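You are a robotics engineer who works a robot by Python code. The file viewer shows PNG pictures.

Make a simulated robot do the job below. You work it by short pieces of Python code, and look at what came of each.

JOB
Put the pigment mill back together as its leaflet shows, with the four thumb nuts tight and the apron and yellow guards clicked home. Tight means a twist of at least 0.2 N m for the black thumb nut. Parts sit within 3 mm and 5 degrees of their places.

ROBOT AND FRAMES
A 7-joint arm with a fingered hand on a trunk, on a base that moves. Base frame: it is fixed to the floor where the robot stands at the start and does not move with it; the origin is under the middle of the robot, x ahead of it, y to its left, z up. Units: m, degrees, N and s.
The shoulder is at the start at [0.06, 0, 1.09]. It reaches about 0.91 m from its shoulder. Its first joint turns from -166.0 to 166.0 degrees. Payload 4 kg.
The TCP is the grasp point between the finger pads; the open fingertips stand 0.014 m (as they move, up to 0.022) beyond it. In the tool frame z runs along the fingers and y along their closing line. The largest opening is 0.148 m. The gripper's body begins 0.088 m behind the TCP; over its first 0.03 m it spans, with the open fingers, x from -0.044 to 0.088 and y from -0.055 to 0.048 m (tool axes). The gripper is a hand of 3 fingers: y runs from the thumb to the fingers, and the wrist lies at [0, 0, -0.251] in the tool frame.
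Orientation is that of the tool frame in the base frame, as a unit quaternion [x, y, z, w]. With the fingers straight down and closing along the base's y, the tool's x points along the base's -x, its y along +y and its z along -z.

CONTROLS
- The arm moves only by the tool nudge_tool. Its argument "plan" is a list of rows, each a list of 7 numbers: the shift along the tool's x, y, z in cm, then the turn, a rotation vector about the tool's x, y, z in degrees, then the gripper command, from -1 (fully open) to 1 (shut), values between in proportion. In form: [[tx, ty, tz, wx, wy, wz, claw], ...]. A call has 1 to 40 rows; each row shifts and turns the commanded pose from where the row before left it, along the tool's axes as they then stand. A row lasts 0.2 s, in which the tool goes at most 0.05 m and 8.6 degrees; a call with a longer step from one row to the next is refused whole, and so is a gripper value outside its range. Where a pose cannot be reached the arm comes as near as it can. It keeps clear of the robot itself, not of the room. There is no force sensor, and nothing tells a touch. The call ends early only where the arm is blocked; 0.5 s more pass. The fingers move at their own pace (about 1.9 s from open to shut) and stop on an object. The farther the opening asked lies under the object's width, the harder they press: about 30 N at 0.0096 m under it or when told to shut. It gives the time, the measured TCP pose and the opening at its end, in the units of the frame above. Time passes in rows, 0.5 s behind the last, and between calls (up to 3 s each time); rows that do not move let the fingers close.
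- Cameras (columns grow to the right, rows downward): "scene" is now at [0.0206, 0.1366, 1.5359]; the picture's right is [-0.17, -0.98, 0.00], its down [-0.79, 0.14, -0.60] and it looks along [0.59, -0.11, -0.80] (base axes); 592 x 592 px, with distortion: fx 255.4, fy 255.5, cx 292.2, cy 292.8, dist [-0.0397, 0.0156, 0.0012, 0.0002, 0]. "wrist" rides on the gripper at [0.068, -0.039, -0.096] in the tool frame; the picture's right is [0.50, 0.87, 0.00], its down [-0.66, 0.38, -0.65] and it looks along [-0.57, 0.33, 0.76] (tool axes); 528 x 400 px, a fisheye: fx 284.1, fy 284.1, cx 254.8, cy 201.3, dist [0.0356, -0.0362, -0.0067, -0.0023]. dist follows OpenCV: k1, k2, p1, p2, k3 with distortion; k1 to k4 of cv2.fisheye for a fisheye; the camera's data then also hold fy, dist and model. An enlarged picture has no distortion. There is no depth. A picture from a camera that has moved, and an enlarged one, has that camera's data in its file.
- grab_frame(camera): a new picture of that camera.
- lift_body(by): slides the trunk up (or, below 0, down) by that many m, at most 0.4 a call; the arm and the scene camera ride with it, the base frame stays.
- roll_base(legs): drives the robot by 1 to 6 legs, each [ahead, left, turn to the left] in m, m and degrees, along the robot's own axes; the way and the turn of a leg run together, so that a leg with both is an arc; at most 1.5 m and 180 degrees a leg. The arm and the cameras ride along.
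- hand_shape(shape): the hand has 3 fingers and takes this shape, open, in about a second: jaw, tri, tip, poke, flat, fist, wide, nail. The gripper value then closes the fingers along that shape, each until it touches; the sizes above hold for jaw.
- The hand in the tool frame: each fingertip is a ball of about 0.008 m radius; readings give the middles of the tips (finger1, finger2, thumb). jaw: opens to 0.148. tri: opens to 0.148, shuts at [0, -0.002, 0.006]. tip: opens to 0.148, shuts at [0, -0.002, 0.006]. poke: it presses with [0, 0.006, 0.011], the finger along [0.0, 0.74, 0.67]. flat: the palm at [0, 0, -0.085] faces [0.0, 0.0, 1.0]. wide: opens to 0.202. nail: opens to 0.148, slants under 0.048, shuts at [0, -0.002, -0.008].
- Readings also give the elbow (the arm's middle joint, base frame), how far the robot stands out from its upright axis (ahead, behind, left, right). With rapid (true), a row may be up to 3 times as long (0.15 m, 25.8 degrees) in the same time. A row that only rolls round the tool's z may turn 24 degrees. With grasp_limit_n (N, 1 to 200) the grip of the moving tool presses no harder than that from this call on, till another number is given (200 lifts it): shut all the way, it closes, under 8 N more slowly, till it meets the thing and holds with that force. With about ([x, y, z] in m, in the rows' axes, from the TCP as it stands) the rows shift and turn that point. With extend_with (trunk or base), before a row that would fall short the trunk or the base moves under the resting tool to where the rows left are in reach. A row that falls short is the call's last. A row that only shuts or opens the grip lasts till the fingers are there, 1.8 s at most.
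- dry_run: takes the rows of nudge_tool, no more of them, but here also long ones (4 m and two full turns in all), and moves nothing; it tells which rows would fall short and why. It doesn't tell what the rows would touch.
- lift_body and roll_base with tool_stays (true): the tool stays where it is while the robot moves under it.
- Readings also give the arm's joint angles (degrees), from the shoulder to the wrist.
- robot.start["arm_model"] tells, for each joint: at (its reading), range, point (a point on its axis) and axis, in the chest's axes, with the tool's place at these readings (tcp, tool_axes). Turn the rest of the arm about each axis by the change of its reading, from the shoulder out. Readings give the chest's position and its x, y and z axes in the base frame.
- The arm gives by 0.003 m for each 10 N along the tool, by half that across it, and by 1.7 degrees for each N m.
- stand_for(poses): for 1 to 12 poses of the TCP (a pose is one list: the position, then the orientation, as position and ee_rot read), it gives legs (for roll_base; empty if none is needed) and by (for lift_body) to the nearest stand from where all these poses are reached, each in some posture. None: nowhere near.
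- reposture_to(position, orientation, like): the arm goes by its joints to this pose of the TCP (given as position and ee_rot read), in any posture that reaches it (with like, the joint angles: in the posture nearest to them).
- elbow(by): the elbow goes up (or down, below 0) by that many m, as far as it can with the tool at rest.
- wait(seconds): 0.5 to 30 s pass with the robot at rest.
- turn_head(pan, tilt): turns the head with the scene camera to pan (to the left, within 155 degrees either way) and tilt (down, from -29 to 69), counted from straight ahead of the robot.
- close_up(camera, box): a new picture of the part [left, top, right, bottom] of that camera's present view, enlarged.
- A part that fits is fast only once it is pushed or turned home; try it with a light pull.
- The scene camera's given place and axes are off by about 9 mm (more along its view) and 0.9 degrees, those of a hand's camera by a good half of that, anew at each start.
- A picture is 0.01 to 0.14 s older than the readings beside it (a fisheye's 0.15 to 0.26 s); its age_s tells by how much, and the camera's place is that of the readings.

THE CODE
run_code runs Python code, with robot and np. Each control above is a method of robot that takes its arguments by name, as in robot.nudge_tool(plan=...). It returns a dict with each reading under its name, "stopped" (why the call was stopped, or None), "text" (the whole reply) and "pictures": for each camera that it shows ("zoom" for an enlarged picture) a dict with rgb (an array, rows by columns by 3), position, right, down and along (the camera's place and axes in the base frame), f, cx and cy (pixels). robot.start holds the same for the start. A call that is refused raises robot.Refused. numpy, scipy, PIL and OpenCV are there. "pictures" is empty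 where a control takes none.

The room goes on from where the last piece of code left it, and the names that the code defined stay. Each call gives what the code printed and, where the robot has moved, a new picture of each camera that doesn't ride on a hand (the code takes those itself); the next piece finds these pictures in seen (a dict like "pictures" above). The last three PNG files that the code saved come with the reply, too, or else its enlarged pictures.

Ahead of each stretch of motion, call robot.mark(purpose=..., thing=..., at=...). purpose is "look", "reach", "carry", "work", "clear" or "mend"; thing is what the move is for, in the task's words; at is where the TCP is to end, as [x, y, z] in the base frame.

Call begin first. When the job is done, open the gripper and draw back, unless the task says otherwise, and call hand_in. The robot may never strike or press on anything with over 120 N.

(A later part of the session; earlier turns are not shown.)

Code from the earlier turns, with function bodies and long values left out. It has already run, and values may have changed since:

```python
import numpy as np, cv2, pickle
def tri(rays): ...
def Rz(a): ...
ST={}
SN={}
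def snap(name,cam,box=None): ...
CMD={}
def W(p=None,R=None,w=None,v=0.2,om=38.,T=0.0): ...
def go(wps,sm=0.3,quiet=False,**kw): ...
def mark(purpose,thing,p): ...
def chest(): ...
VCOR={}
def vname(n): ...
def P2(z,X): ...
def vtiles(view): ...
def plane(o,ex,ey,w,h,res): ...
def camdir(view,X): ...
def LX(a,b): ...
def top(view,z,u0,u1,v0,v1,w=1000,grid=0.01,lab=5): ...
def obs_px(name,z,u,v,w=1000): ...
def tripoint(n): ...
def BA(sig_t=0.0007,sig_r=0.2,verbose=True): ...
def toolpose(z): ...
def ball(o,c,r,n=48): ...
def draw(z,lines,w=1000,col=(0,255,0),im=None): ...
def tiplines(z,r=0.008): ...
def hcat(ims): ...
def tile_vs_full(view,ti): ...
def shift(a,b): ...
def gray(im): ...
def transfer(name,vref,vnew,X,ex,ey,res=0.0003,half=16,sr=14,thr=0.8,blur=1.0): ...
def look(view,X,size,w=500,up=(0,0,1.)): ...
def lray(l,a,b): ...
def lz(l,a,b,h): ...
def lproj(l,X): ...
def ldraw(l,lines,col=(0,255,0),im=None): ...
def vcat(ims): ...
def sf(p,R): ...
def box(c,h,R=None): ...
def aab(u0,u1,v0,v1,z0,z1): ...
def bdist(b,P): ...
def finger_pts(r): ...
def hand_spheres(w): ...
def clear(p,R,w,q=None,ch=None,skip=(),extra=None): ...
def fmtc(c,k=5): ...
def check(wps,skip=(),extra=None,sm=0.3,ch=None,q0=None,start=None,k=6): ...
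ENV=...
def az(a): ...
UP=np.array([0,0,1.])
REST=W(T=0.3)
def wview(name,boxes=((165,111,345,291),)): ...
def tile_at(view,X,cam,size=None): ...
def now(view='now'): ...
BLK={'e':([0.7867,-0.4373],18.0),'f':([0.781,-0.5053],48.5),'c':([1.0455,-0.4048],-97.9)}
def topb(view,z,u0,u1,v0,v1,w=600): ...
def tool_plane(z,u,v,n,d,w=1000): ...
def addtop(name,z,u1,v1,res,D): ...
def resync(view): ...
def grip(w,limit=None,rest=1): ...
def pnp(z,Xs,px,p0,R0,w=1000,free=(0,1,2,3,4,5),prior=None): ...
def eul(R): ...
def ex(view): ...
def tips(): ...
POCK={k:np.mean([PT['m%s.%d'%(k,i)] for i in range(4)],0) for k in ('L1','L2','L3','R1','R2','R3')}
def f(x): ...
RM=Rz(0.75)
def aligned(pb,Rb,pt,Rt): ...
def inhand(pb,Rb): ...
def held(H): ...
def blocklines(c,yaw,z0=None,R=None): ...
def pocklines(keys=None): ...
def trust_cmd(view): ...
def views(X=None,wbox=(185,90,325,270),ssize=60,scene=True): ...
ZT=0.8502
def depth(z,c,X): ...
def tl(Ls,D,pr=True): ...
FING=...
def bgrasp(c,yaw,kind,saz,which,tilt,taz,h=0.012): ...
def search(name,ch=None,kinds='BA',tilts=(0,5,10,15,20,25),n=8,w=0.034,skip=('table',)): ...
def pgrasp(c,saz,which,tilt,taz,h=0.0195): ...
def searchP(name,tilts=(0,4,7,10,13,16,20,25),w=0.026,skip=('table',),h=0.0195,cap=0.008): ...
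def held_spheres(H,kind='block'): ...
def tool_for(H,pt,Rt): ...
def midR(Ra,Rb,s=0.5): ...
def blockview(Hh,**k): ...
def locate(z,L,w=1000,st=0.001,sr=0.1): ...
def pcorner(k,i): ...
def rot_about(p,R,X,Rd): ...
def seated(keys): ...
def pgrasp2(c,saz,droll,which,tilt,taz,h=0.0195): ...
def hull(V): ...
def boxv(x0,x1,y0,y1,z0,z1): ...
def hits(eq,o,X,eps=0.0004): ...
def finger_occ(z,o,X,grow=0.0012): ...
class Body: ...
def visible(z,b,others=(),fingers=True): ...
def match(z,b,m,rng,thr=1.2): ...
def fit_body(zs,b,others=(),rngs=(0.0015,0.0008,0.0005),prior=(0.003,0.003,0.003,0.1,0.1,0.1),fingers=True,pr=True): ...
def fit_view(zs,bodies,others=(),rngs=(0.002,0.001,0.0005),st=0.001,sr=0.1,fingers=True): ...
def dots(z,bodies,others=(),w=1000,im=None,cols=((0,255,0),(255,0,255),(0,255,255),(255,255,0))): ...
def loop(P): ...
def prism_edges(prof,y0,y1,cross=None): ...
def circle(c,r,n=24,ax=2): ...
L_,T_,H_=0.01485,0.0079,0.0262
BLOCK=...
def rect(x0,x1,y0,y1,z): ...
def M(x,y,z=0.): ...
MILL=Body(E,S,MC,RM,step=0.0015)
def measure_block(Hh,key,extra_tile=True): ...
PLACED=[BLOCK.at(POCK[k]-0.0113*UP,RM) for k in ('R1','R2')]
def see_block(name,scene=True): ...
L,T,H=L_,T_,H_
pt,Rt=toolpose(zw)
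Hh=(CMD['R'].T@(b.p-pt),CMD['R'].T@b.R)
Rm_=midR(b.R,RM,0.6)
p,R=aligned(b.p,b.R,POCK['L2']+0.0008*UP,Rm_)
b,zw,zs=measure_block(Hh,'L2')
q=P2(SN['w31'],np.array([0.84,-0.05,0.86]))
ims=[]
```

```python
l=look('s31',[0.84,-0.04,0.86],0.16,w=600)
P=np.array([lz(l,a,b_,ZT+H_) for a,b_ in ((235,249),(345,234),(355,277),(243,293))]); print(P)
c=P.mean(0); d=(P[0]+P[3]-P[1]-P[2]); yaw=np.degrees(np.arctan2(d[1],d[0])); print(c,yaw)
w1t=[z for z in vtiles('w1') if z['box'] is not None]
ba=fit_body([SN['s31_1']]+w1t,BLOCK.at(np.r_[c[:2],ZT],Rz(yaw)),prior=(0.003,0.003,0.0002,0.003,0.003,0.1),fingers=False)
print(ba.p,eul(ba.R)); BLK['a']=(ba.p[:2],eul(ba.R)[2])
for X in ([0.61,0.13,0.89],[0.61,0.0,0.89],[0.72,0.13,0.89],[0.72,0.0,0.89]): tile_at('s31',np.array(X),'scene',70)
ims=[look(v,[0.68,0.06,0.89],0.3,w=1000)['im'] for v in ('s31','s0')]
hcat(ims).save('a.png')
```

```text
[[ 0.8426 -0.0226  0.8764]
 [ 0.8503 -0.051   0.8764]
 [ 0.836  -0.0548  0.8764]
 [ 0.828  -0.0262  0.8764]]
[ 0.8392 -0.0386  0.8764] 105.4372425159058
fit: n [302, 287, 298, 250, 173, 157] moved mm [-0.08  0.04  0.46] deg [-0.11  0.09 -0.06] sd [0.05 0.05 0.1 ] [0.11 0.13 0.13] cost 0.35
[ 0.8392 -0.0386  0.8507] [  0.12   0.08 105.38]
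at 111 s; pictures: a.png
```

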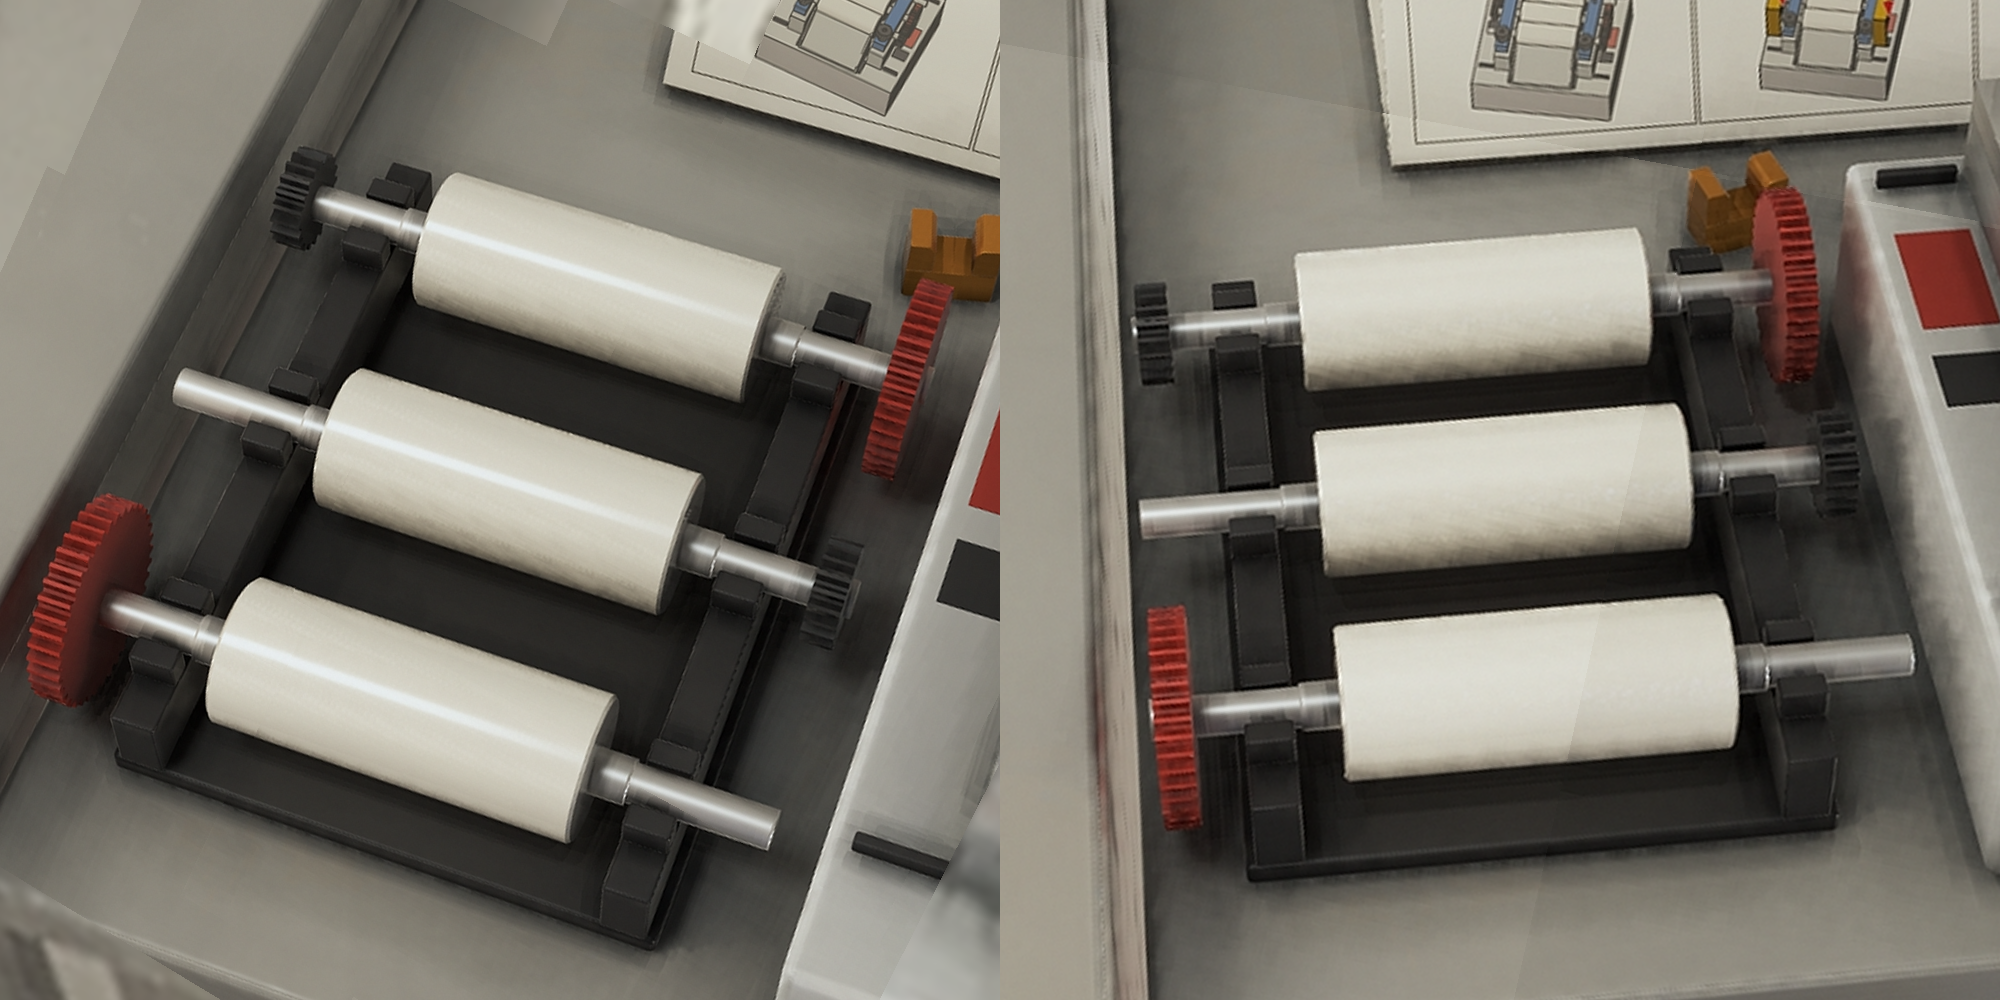

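```python
LIB2='''
def cyl_lines(o,p,R,r,y0,y1,n=40):
    """outline of a cylinder about the body's y axis, seen from o (cart frame)"""
    ol=R.T@(o-p); a=np.arctan2(ol[2],ol[0]); d=np.hypot(ol[0],ol[2]); b=np.arccos(r/d); out=[]
    for s in (1,-1):
        c=np.array([r*np.cos(a+s*b),0,r*np.sin(a+s*b)]); out.append(np.array([c+[0,y0,0],c+[0,y1,0]]))
    for y in (y0,y1):
        facing=(ol[1]<y0) if y==y0 else (ol[1]>y1)
        t=np.linspace(0,2*np.pi,n) if facing else np.linspace(a-b,a+b,n//2)
        out.append(np.c_[r*np.cos(t),np.full(len(t),y),r*np.sin(t)])
    return [p+e@R.T for e in out]
RB,RLEN=0.022,0.055
def roller_parts(kind):
    P=[(RB,-RLEN,RLEN),(0.0072,RLEN,0.0665),(0.0072,-0.0665,-RLEN),(0.006,0.0665,0.110),(0.006,-0.110,-0.0665)]
    big,small=0.0312,0.0163
    if kind=='rear': P+=[(big,0.100,0.108)]
    if kind=='mid': P+=[(small,0.100,0.108),(big,-0.108,-0.100)]
    if kind=='front': P+=[(small,-0.108,-0.100)]
    return P
def roller_lines(o,p,R,kind): return [l for r,a,b in roller_parts(kind) for l in cyl_lines(o,p,R,r,a,b)]
'''
exec(LIB2); open('lib.py','a').write(LIB2)
la=look('s31',[0.68,0.06,0.89],0.3,w=1000); lb=look('s0',[0.68,0.06,0.89],0.3,w=1000)
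for nm,a,b_ in (('front bare end',(775,830),(914,654)),('mid bare end',(178,386),(143,518)),('rear gear tip',(930,378),(818,285))):
    print(nm,tri([lray(la,*a),lray(lb,*b_)]))
ROL={'rear':(np.array([0.61,0.062,0.889]),Rz(0)),'front':(np.array([0.68,0.062,0.889]),Rz(0)),'mid':(np.array([0.75,0.062,0.889]),Rz(0))}
hcat([ldraw(l,[x for k,(p,R) in ROL.items() for x in roller_lines(l['o'],p,R,k)]) for l in (la,lb)]).save('a.png')
```

```text
front bare end (array([ 0.6058, -0.0508,  0.8914]), [0.0004417543859725759, 0.00044175438597233204])
mid bare end (array([0.6813, 0.1666, 0.8923]), [9.43803540205328e-05, 9.438035402068209e-05])
rear gear tip (array([ 0.7654, -0.0497,  0.8928]), [0.0024340315920985123, 0.002434031592098395])
at 111 s; pictures: a.png
```

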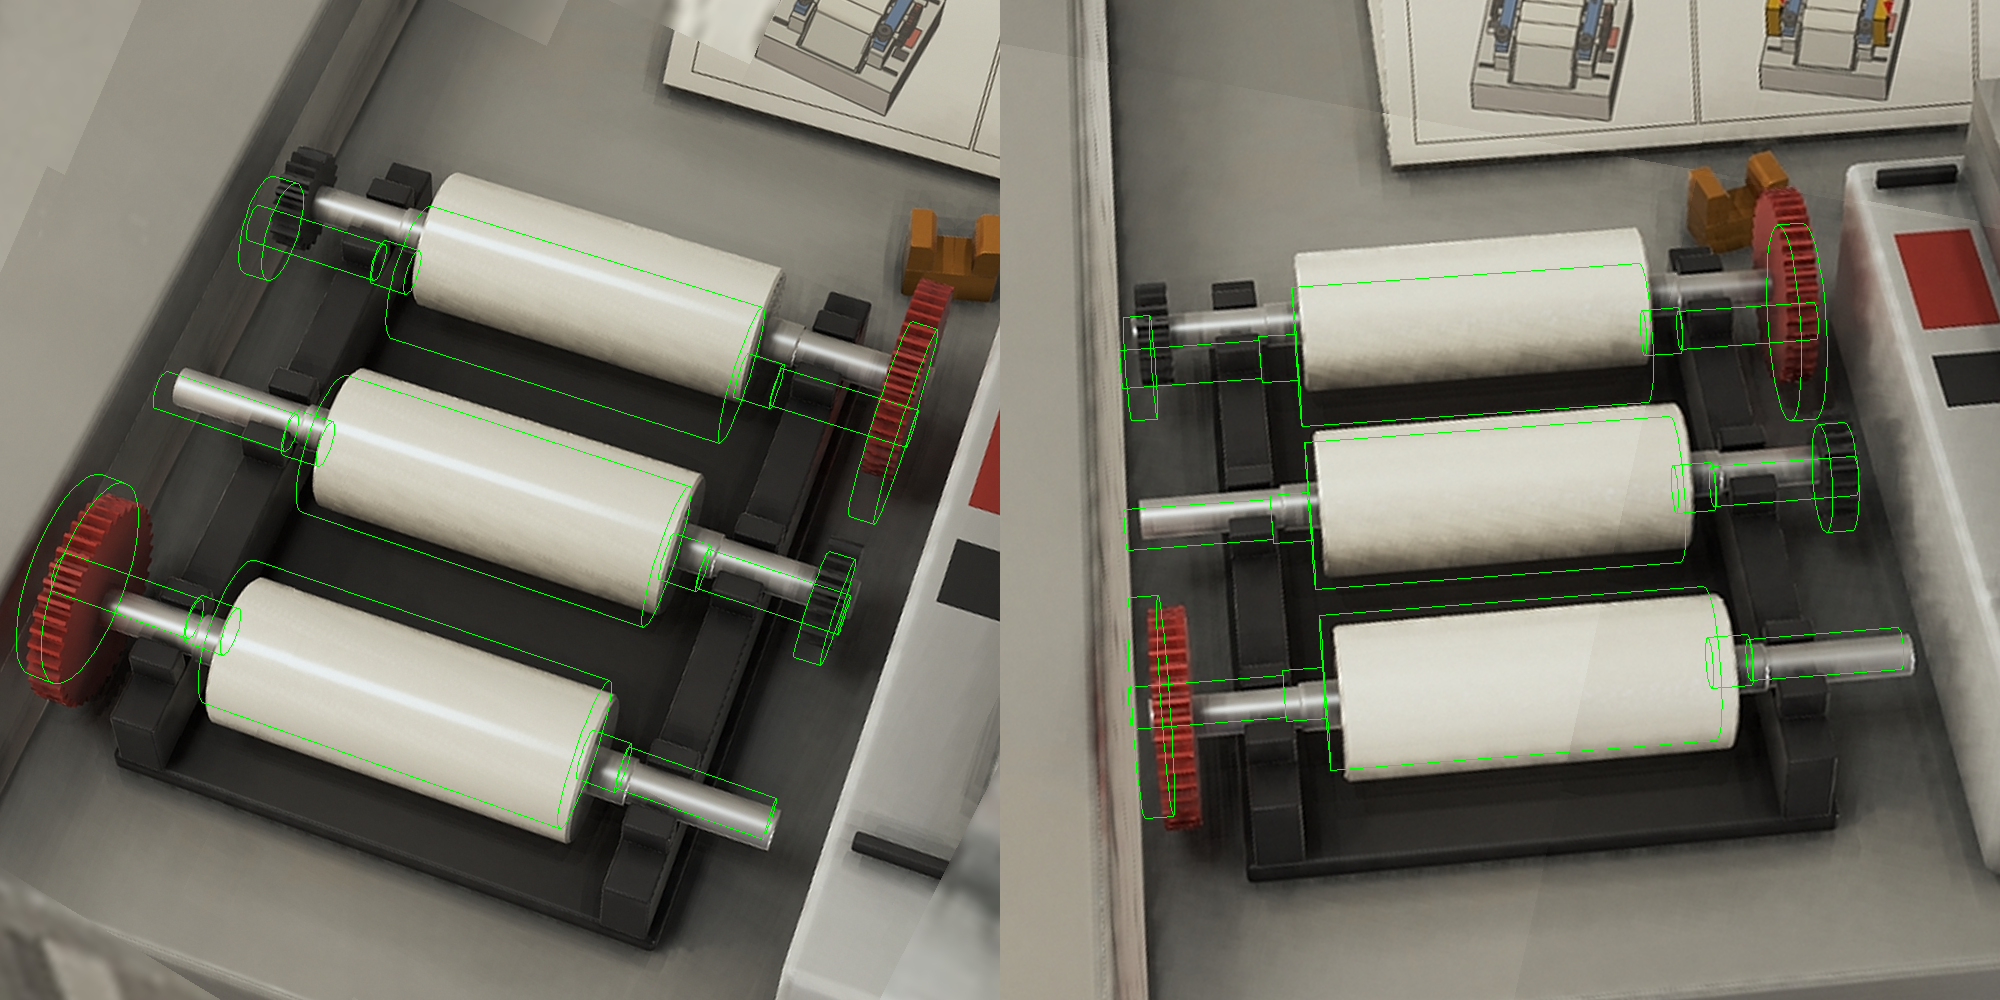

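```python
ROL={'rear':(np.array([0.6038,0.0573,0.892]),Rz(0.9)),'front':(np.array([0.6828,0.0585,0.892]),Rz(0.9)),'mid':(np.array([0.7618,0.0597,0.892]),Rz(0.9))}
def roller_parts(kind):
    P=[(RB,-RLEN,RLEN),(0.0074,RLEN,0.066),(0.0074,-0.066,-RLEN),(0.006,0.066,0.108),(0.006,-0.108,-0.066)]
    big,small=0.0312,0.0163
    if kind=='rear': P+=[(big,0.098,0.106)]
    if kind=='mid': P+=[(small,0.098,0.106),(big,-0.106,-0.098)]
    if kind=='front': P+=[(small,-0.106,-0.098)]
    return P
hcat([ldraw(l,[x for k,(p,R) in ROL.items() for x in roller_lines(l['o'],p,R,k)]) for l in (la,lb)]).save('a.png')
```

```text
at 111 s; pictures: a.png
```

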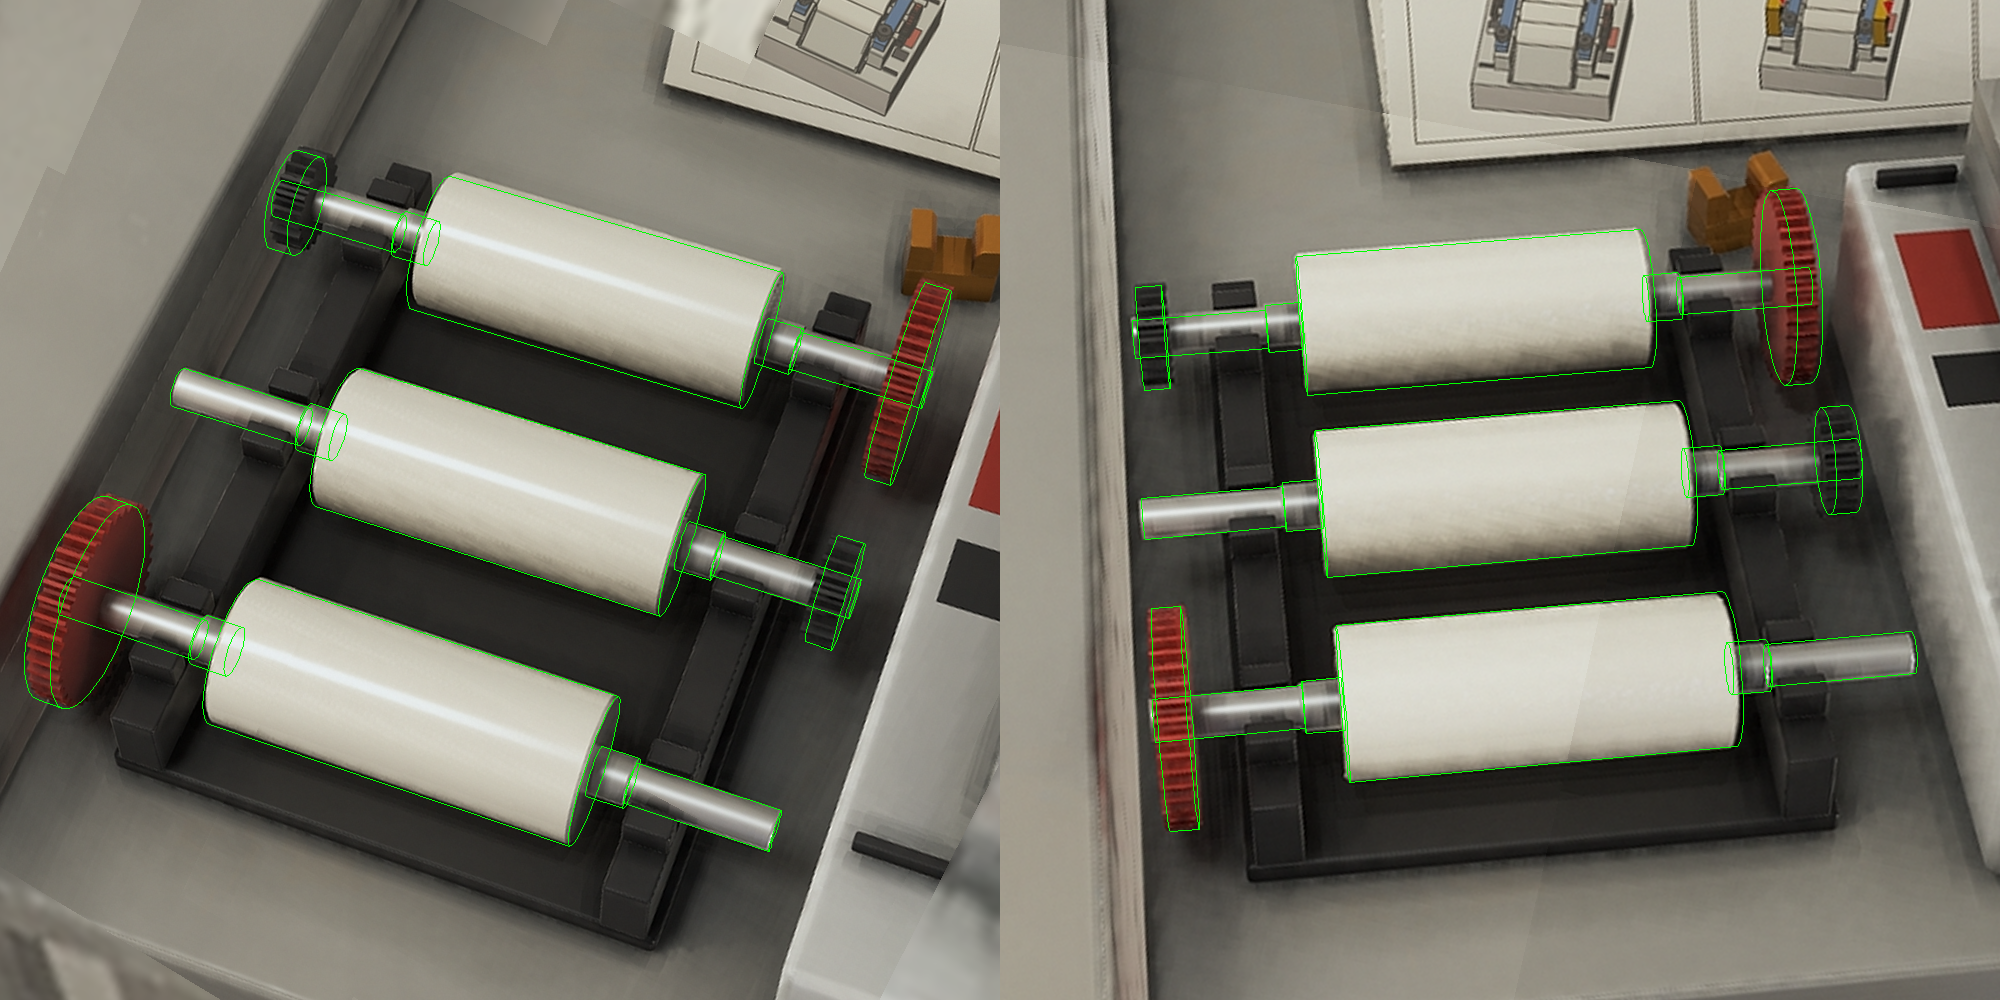

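```python
LIB3='''
RB,RLEN=0.0218,0.0545
def roller_parts(kind):
    P=[(RB,-RLEN,RLEN),(0.0074,RLEN,0.066),(0.0074,-0.066,-RLEN),(0.006,0.066,0.108),(0.006,-0.108,-0.066)]
    big,small=0.0312,0.0163
    if kind=='rear': P+=[(big,0.097,0.1055)]
    if kind=='mid': P+=[(small,0.097,0.1055),(big,-0.1055,-0.097)]
    if kind=='front': P+=[(small,-0.1055,-0.097)]
    return P
def bdist(b,P):
    q=(P-b['c'])@b['R']
    if b.get('cyl'): q=np.c_[np.hypot(q[:,0],q[:,2])-b['h'][0],np.abs(q[:,1])-b['h'][1]]
    else: q=np.abs(q)-b['h']
    return np.linalg.norm(np.maximum(q,0),axis=1)+np.minimum(q.max(1),0)
def env_roller(kind,p,R):
    for k in [k for k in ENV if k.startswith('rol_'+kind)]: del ENV[k]
    if p is None: return
    for i,(r,a,b) in enumerate([(RB,-RLEN,RLEN),(0.0068,-0.108,0.108)]+roller_parts(kind)[5:]):
        ENV['rol_%s%d'%(kind,i)]=dict(box(p+R@np.array([0,(a+b)/2,0]),[r,(b-a)/2,r],R),cyl=True)
'''
exec(LIB3); open('lib.py','a').write(LIB3)
ROL={'rear':(np.array([0.6038,0.0573,0.8925]),Rz(0.9)),'front':(np.array([0.6830,0.0586,0.8925]),Rz(0.9)),'mid':(np.array([0.7628,0.0598,0.8925]),Rz(0.9))}
ENV.pop('rollers',None)
for k,(p,R) in ROL.items(): env_roller(k,p,R)
for s in (1,-1): ENV['rack%d'%s]=box([0.683,0.0586+s*0.075,0.872],[0.108,0.007,0.022],Rz(0.9))
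ENV['blkL2']=box(POCK['L2']+0.0075*UP,[0.015,0.008,0.0075],RM)
out=search('a',kinds='B',skip=('table',),tilts=(0,5,10,15,20,25,30),w=0.032)
```

```text
('B', np.float64(15.379999999999995), 0, 5, 165, array([0.012 , 0.0135, 0.015 ])) caz 315.38 rack-1 4(f2), capA 5(f1), leaflet 9(th)
('B', np.float64(15.379999999999995), 1, 5, 165, array([0.015 , 0.012 , 0.0135])) caz 75.38 rack-1 4(th), capA 5(f2), leaflet 9(f1)
('B', np.float64(15.379999999999995), 2, 5, 165, array([0.0135, 0.015 , 0.012 ])) caz 195.38 rack-1 4(f1), capA 5(th), leaflet 9(f2)
('B', np.float64(195.38), 1, 5, 150, array([0.0095, 0.0124, 0.0116])) caz 255.38 rol_mid3 -1(f1), mill -1(f1), leaflet 9(th)
('B', np.float64(195.38), 0, 5, 150, array([0.0124, 0.0116, 0.0095])) caz 135.38 rol_mid3 -1(th), mill -1(th), leaflet 9(f2)
('B', np.float64(195.38), 2, 5, 75, array([0.0146, 0.012 , 0.012 ])) caz 15.379999999999995 mill -3(f2), rol_mid3 -3(f2), leaflet 4(cam)
at 111 s; pictures: none, as the robot has not moved
```

```python
c,yaw=BLK['a']
pg,Rg,hs=bgrasp(c,yaw,'B',yaw-90,1,5,175,h=0.0115); print(pg,hs, fmtc(clear(pg,Rg,0.031,skip=('table',))))
p0=CMD['p']-0.0035*UP
wp=[W(p0+0.05*UP,None,0.028,v=0.12),W(np.array([0.77,-0.06,1.04]),midR(CMD['R'],Rg),0.03),W(pg+np.array([-0.012,0,0.12]),Rg,0.031),W(pg+np.array([-0.002,0,0.04]),Rg,0.031,v=0.15),REST]
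check(wp,skip=('blkL2','table'),start=(p0,CMD['R'],0.028))
# the placing in R3
Hb=(Rg.T@(np.r_[c,ZT]-pg),Rg.T@Rz(yaw))
for key in ('R3','L1'):
  for fl in (0,180):
    p,R=tool_for(Hb,POCK[key]-0.003*UP,RM@Rz(fl)); print(key,fl,'caz',round(np.degrees(np.arctan2(R[1,0],R[0,0]))+30),fmtc(clear(p,R,0.024)),'|',fmtc(clear(p,R,0.031)))
```

```text
[ 0.8341 -0.0402  0.8683] [0.0145 0.0115 0.0134] rack-1 4(th), capA 6(f2), leaflet 9(f1), rol_mid0 12(th), mill 14(f2)
13 rows; ik err 0.0 mm q end [ -9.  44.  17.  82. -11.  60.  71.] | railL -2(f1@0), studL1 5(f1@0), mill 14(f2@12), rol_mid3 16(th@12), rack-1 18(th@12), blkL3 19(th@0)
R3 0 caz -29 railR -1(f1), blkR2 5(th), studR3 8(f2), mill 36(f1), blkR1 39(th) | railR -0(f1), blkR2 4(th), studR3 9(f2), mill 36(f1), blkR1 38(th)
R3 180 caz 151 railR -1(f1), blkR2 4(f2), studR3 8(th), mill 36(f1), blkR1 37(f2) | railR -0(f1), blkR2 4(f2), studR3 9(th), mill 36(f1), blkR1 36(f2)
L1 0 caz -29 railL -1(f1), blkL2 4(f2), studL1 8(th), mill 36(f1), blkL3 38(f2) | railL -0(f1), blkL2 4(f2), studL1 9(th), mill 36(f1), blkL3 36(f2)
L1 180 caz 151 railL -1(f1), blkL2 5(th), studL1 8(f2), mill 36(f1), blkL3 39(th) | railL -0(f1), blkL2 4(th), studL1 9(f2), mill 36(f1), blkL3 38(th)
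at 111 s; pictures: none, as the robot has not moved
```

```python
go([W(CMD['p']-0.003*UP,v=0.012)],quiet=True)
mark('clear','orange bearing block',CMD['p']+0.05*UP)
grip(0.028,rest=1)
zw,zs=views(X=POCK['L2']+0.01*UP,ssize=50)
bb=BLOCK.at(POCK['L2']-0.0113*UP,RM)
hcat([dots(z,[bb,MILL],PLACED) for z in (zw,zs)]).save('a.png')
```

```text
err mm [0.4851 0.4366 0.791 ] deg [-0.0822  0.072   0.2425]
t 113.3 width 0.0299 r [0.0212 0.0229 0.0231] z [0.0052 0.0055 0.0054] None
exact-cmd mm [-0.67  0.16  2.32] deg [-0.12  0.02  0.13]
at 113 s; pictures: scene, a.png
```

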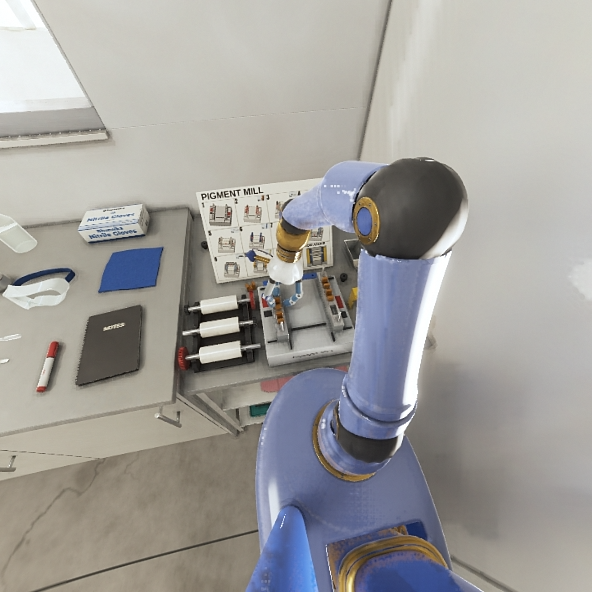

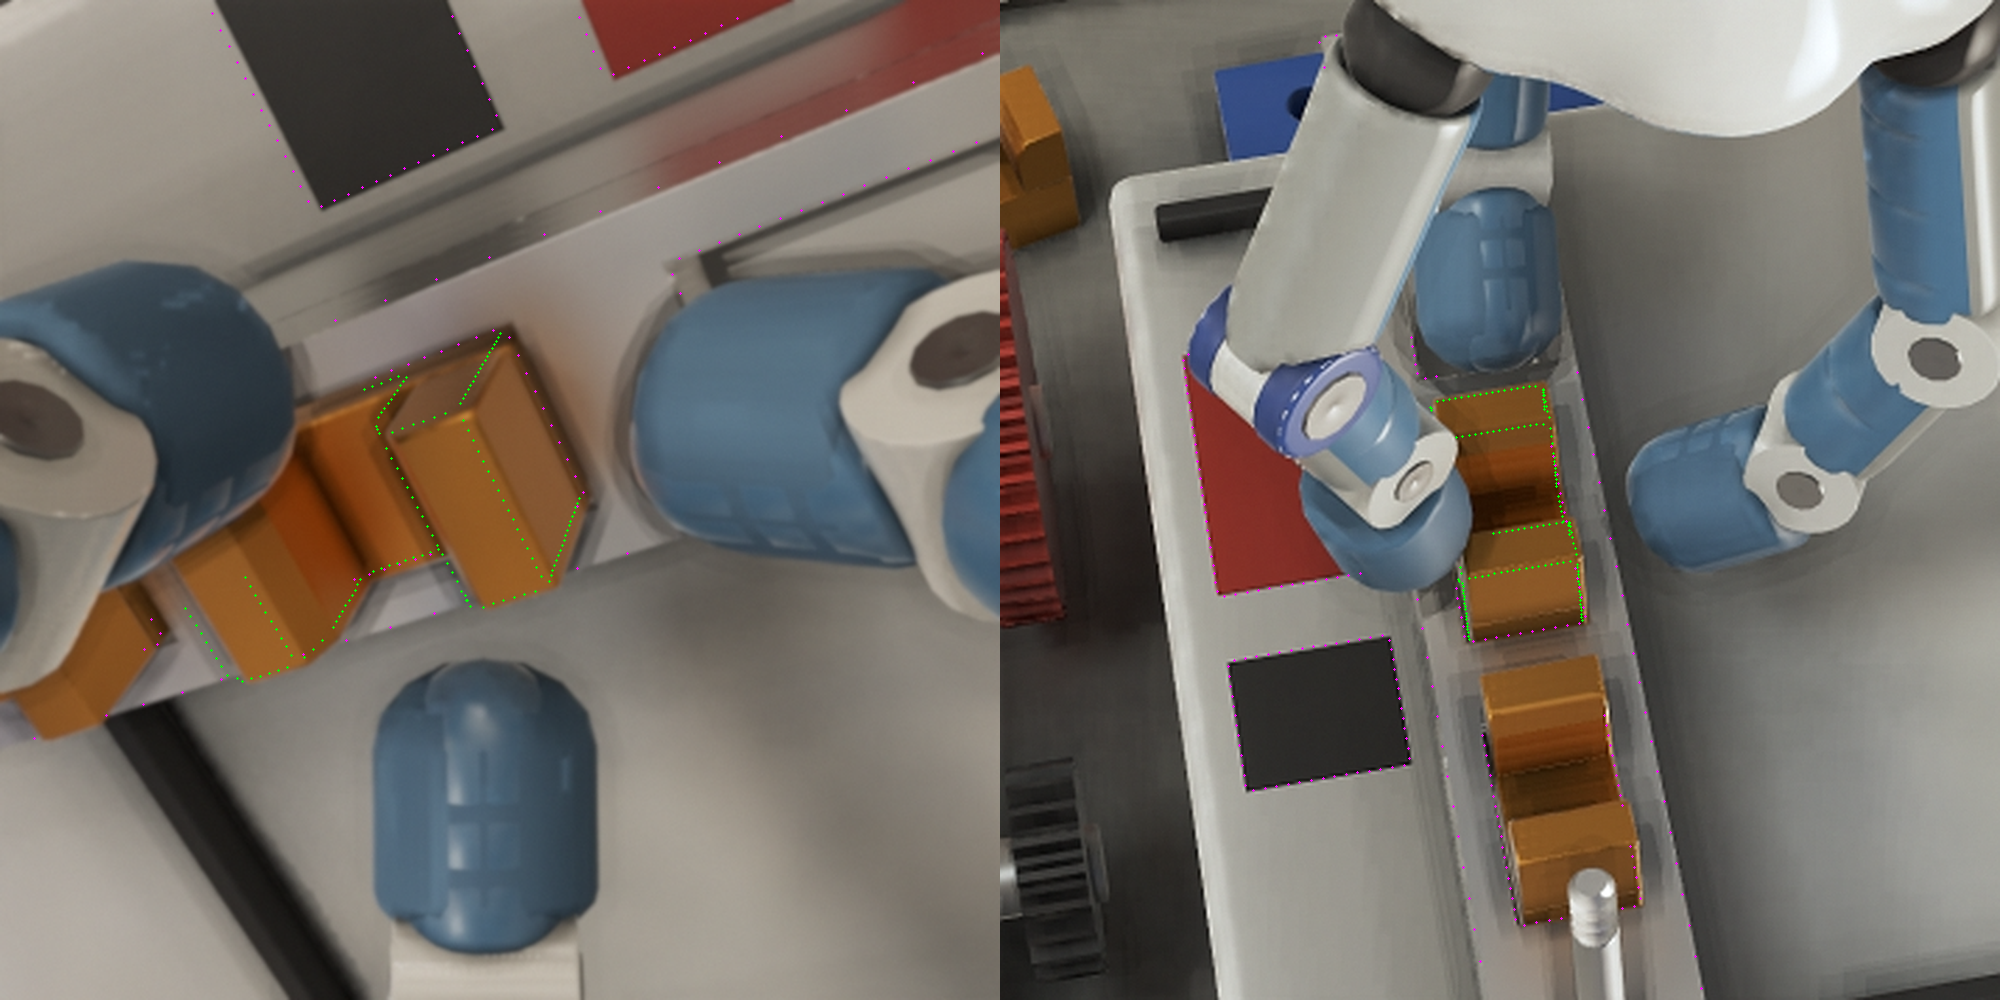

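```python
PLACED.append(bb)
p0=CMD['p']
pa=pg+np.array([-0.002,0,0.032])
wp=[W(p0+np.array([-0.002,0,0.055]),None,0.028,v=0.12),W(np.array([0.77,-0.06,1.04]),midR(CMD['R'],Rg),0.03),W(pg+np.array([-0.012,0,0.12]),Rg,0.032),W(pa,Rg,0.032,v=0.13),REST]
check(wp,skip=('blkL2','table','railL'))
mark('reach','orange bearing block',pg)
go(wp); 
ba2,dp=see_block('a'); print(dp)
```

```text
14 rows; ik err 0.0 mm q end [ -9.  44.  16.  83. -11.  59.  71.] | studL1 5(f1@0), mill 13(f2@13), rack-1 14(th@13), rol_mid3 15(th@13), blkL3 19(th@0), rol_mid0 23(th@13)
err mm [-0.7659 -1.3889 -2.215 ] deg [-0.0109 -0.0617  0.149 ]
t 116.2 stopped None p [ 0.8313 -0.0416  0.8981] z [-0.0858  0.0072 -0.9963] y [ 0.7108 -0.7003 -0.0662] w 0.03 jaw
  q [-8.8, 44.4, 16.7, 82.6, -11.0, 59.2, 71.6] elbow [ 0.599  -0.1705  1.3075] tips [[0.0199, 0.0126, 0.0061], [-0.0199, 0.0116, 0.0062], [0.0008, -0.0237, 0.0064]]
exact-cmd mm [ 1.    0.56 -0.41] deg [-0.01 -0.06  0.09]
fit: n [220] moved mm [-0.32  0.39 -0.19] deg [-0.31 -0.03 -0.48] sd [0.05 0.09 0.16] [0.13 0.12 0.15] cost 0.44
[-0.0003  0.0004 -0.0002]
at 116 s; pictures: scene, a.png
```

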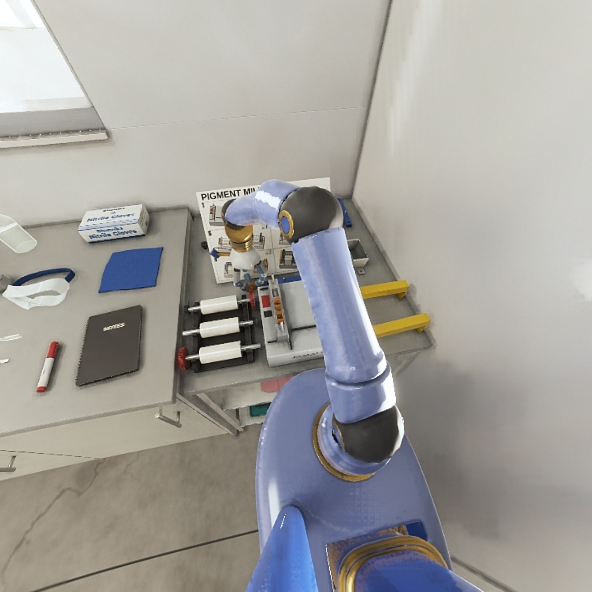

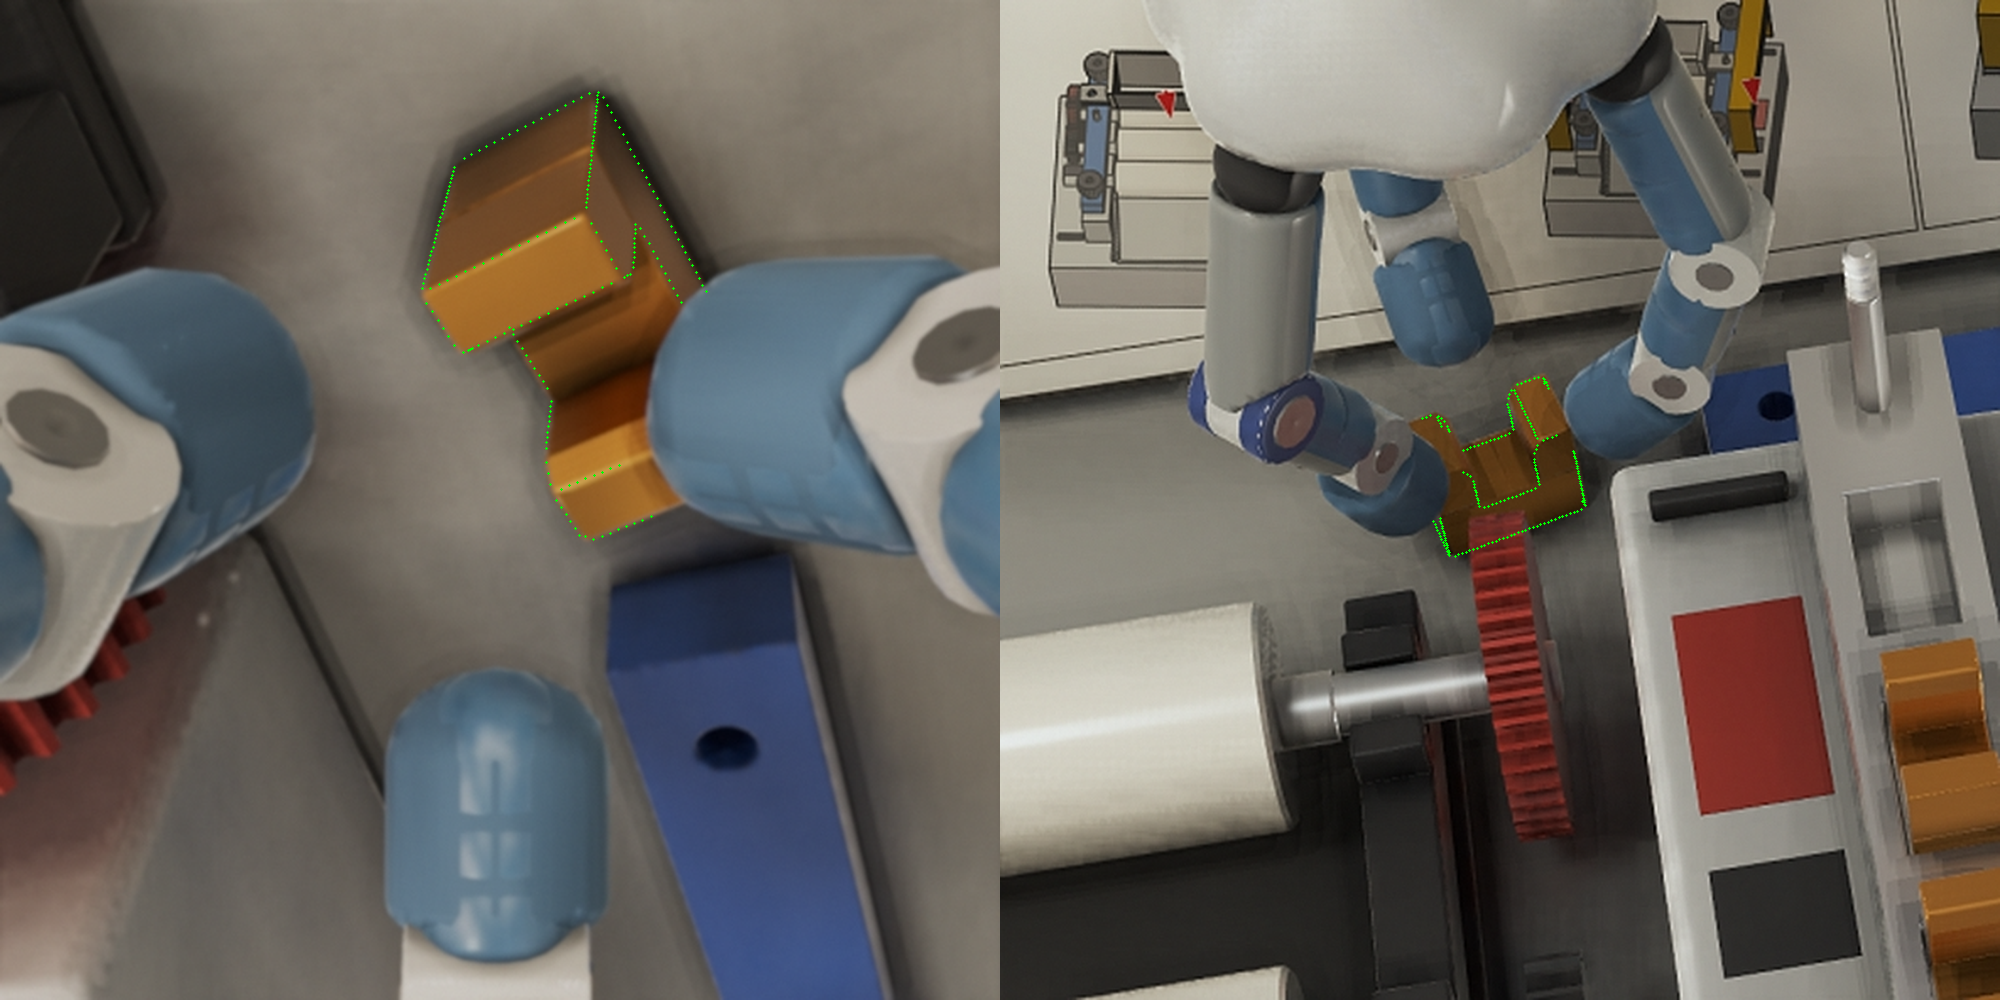

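```python
pg2,Rg2,hs=bgrasp(ba2.p[:2],eul(ba2.R)[2],'B',eul(ba2.R)[2]-90,1,4,175,h=0.0113); print(hs)
go([W(pg2+0.022*UP,Rg2,v=0.06),W(pg2,Rg2,v=0.06),REST],quiet=True)
zw,zs=views(X=ba2.p)
b1=fit_body([zw],ba2,prior=(0.003,0.003,0.002,0.003,0.003,0.02)); print(b1.p-ba2.p)
grip(0.0,limit=10)
zw2,zs2=views(X=ba2.p)
b2=fit_body([zw2,zs2],b1,rngs=(0.002,0.001,0.0005)); print(b2.p,eul(b2.R))
hcat([dots(z,[b2]) for z in (zw2,zs2)]).save('a.png')
```

```text
[0.0137 0.0113 0.0129]
err mm [-0.2738  0.7091 -0.1996] deg [-0.0865 -0.0767 -0.0364]
exact-cmd mm [ 0.2  -0.24 -0.86] deg [-0.03 -0.01  0.02]
fit: n [262] moved mm [ 0.03 -0.65  1.35] deg [ 0.01  0.11 -0.35] sd [0.05 0.11 0.13] [0.12 0.11 0.1 ] cost 0.35
[ 0.     -0.0007  0.0014]
t 119.3 width 0.0195 r [0.0194 0.0131 0.0153] z [0.0067 0.0042 0.0049] None
exact-cmd mm [ 0.41 -0.09 -1.06] deg [-0.03  0.    0.01]
fit: n [146, 147] moved mm [-0.16 -0.39  0.22] deg [ 2.84  4.02 -0.1 ] sd [0.07 0.08 0.11] [0.2  0.2  0.12] cost 0.46
[ 0.8387 -0.0393  0.8516] [  3.34  -3.47 104.36]
at 119 s; pictures: scene, a.png
```

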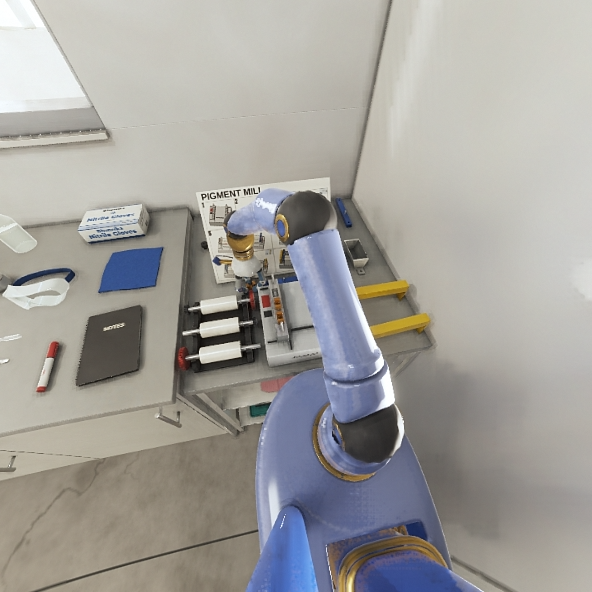

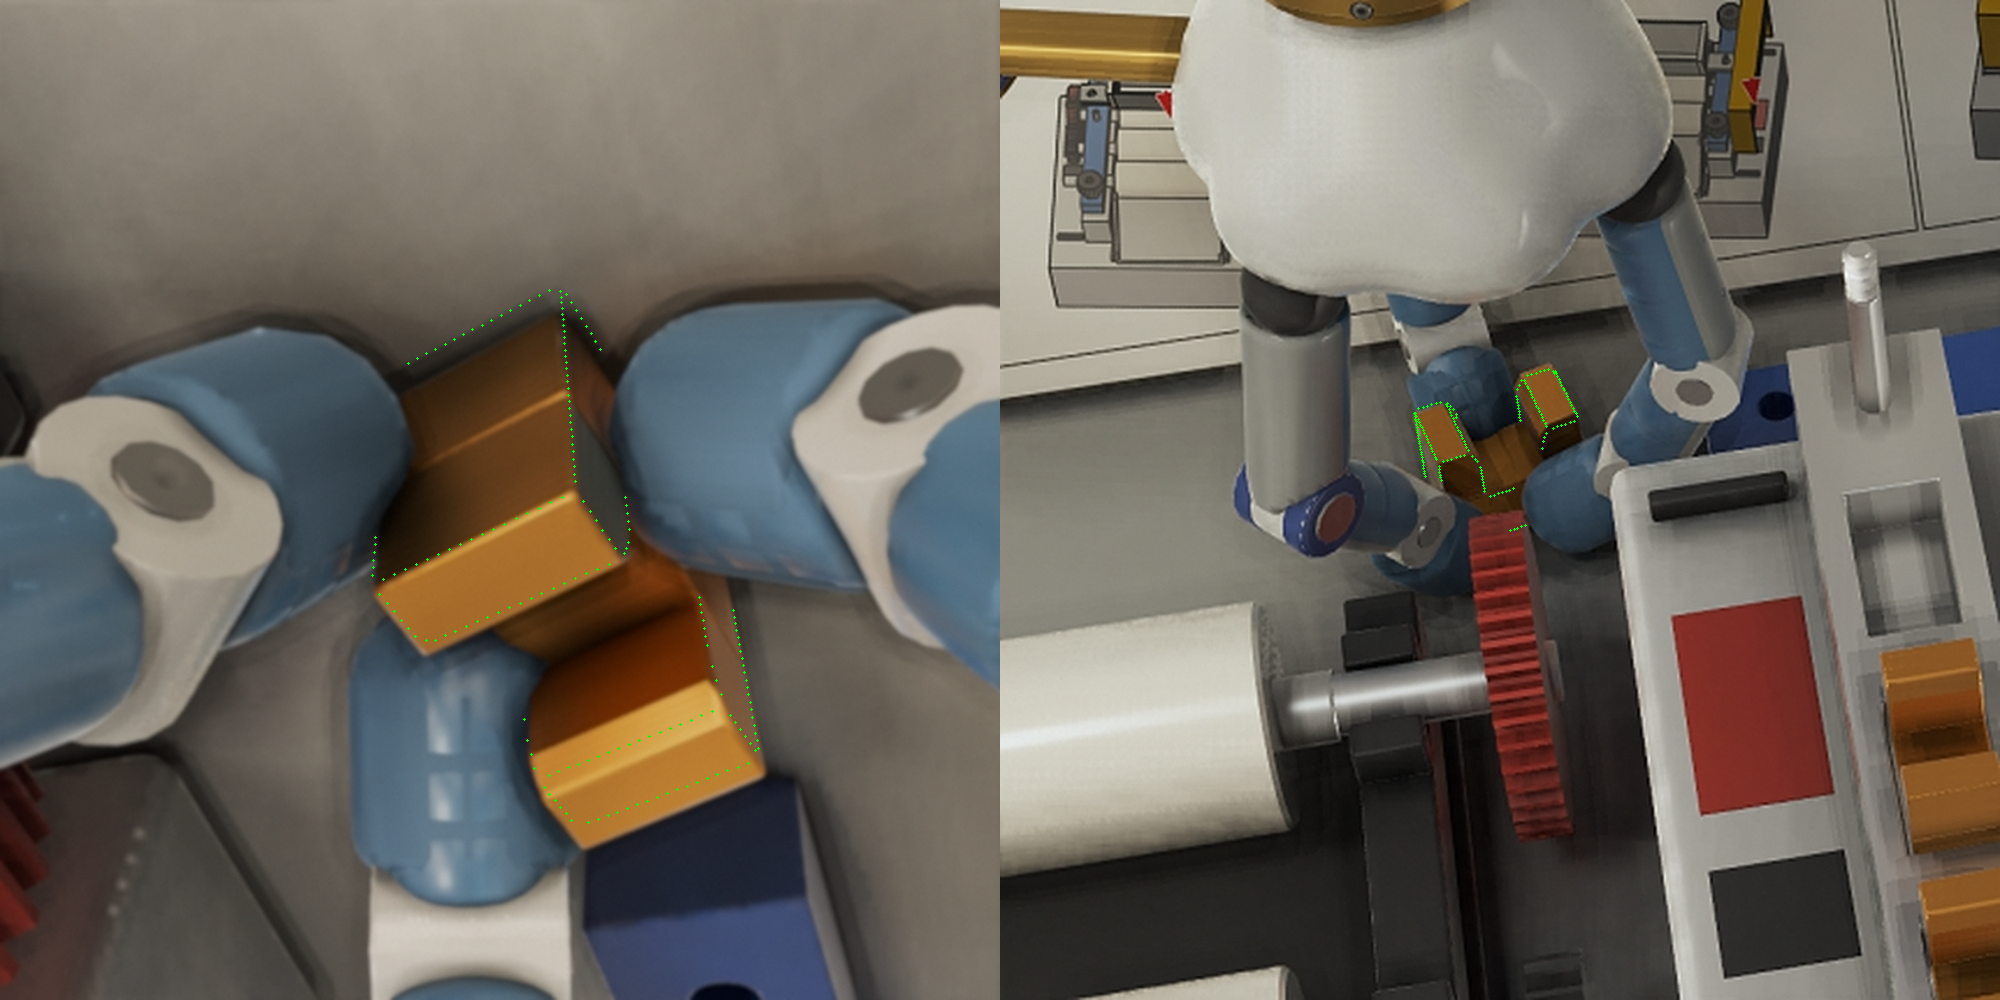

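```python
Xs=[(L,T,H),(L,-T,H),(.0083,-T,H),(.0083,T,H),(L,-T,0),(-L,-T,H),(-L,T,H),(-.0083,-T,H),(L,-T,H),(L,T,H),(-L,-T,H),(-L,T,H)]
px=[(376,594),(577,494),(628,562),(426,654),(560,314),(766,772),(582,848),(727,722),(415,412),(440,462),(556,368),(580,414)]
p,R=pnp([zw2]*8+[zs2]*4,Xs,px,b2.p,b2.R); print(p,eul(R))
b2=fit_body([zw2,zs2],BLOCK.at(p,R),rngs=(0.0008,0.0005)); print(b2.p,eul(b2.R))
pt,Rt=toolpose(zw2)
print('tips in block frame mm',[(1000*b2.R.T@(pt+Rt@np.array(t)-b2.p)).round(1) for t in ST['fingertips']])
hcat([dots(z,[b2]) for z in (zw2,zs2)]).save('a.png')
```

```text
pnp res mm [0.16 0.24 0.17 0.08 0.48 0.27 0.22 0.26 0.48 0.1  0.71 0.11]
[ 0.8378 -0.0415  0.8522] [  6.39  -0.38 104.15]
fit: n [203, 140] moved mm [0.77 0.34 0.76] deg [-0.68 -1.42  0.75] sd [0.06 0.1  0.09] [0.18 0.18 0.11] cost 0.5
[ 0.8386 -0.0412  0.853 ] [  5.19   0.64 104.9 ]
tips in block frame mm [array([  1.8, -13.8,   8.2]), array([-8.1, 13. ,  9.7]), array([16. , 13.1,  9.8])]
at 119 s; pictures: a.png
```

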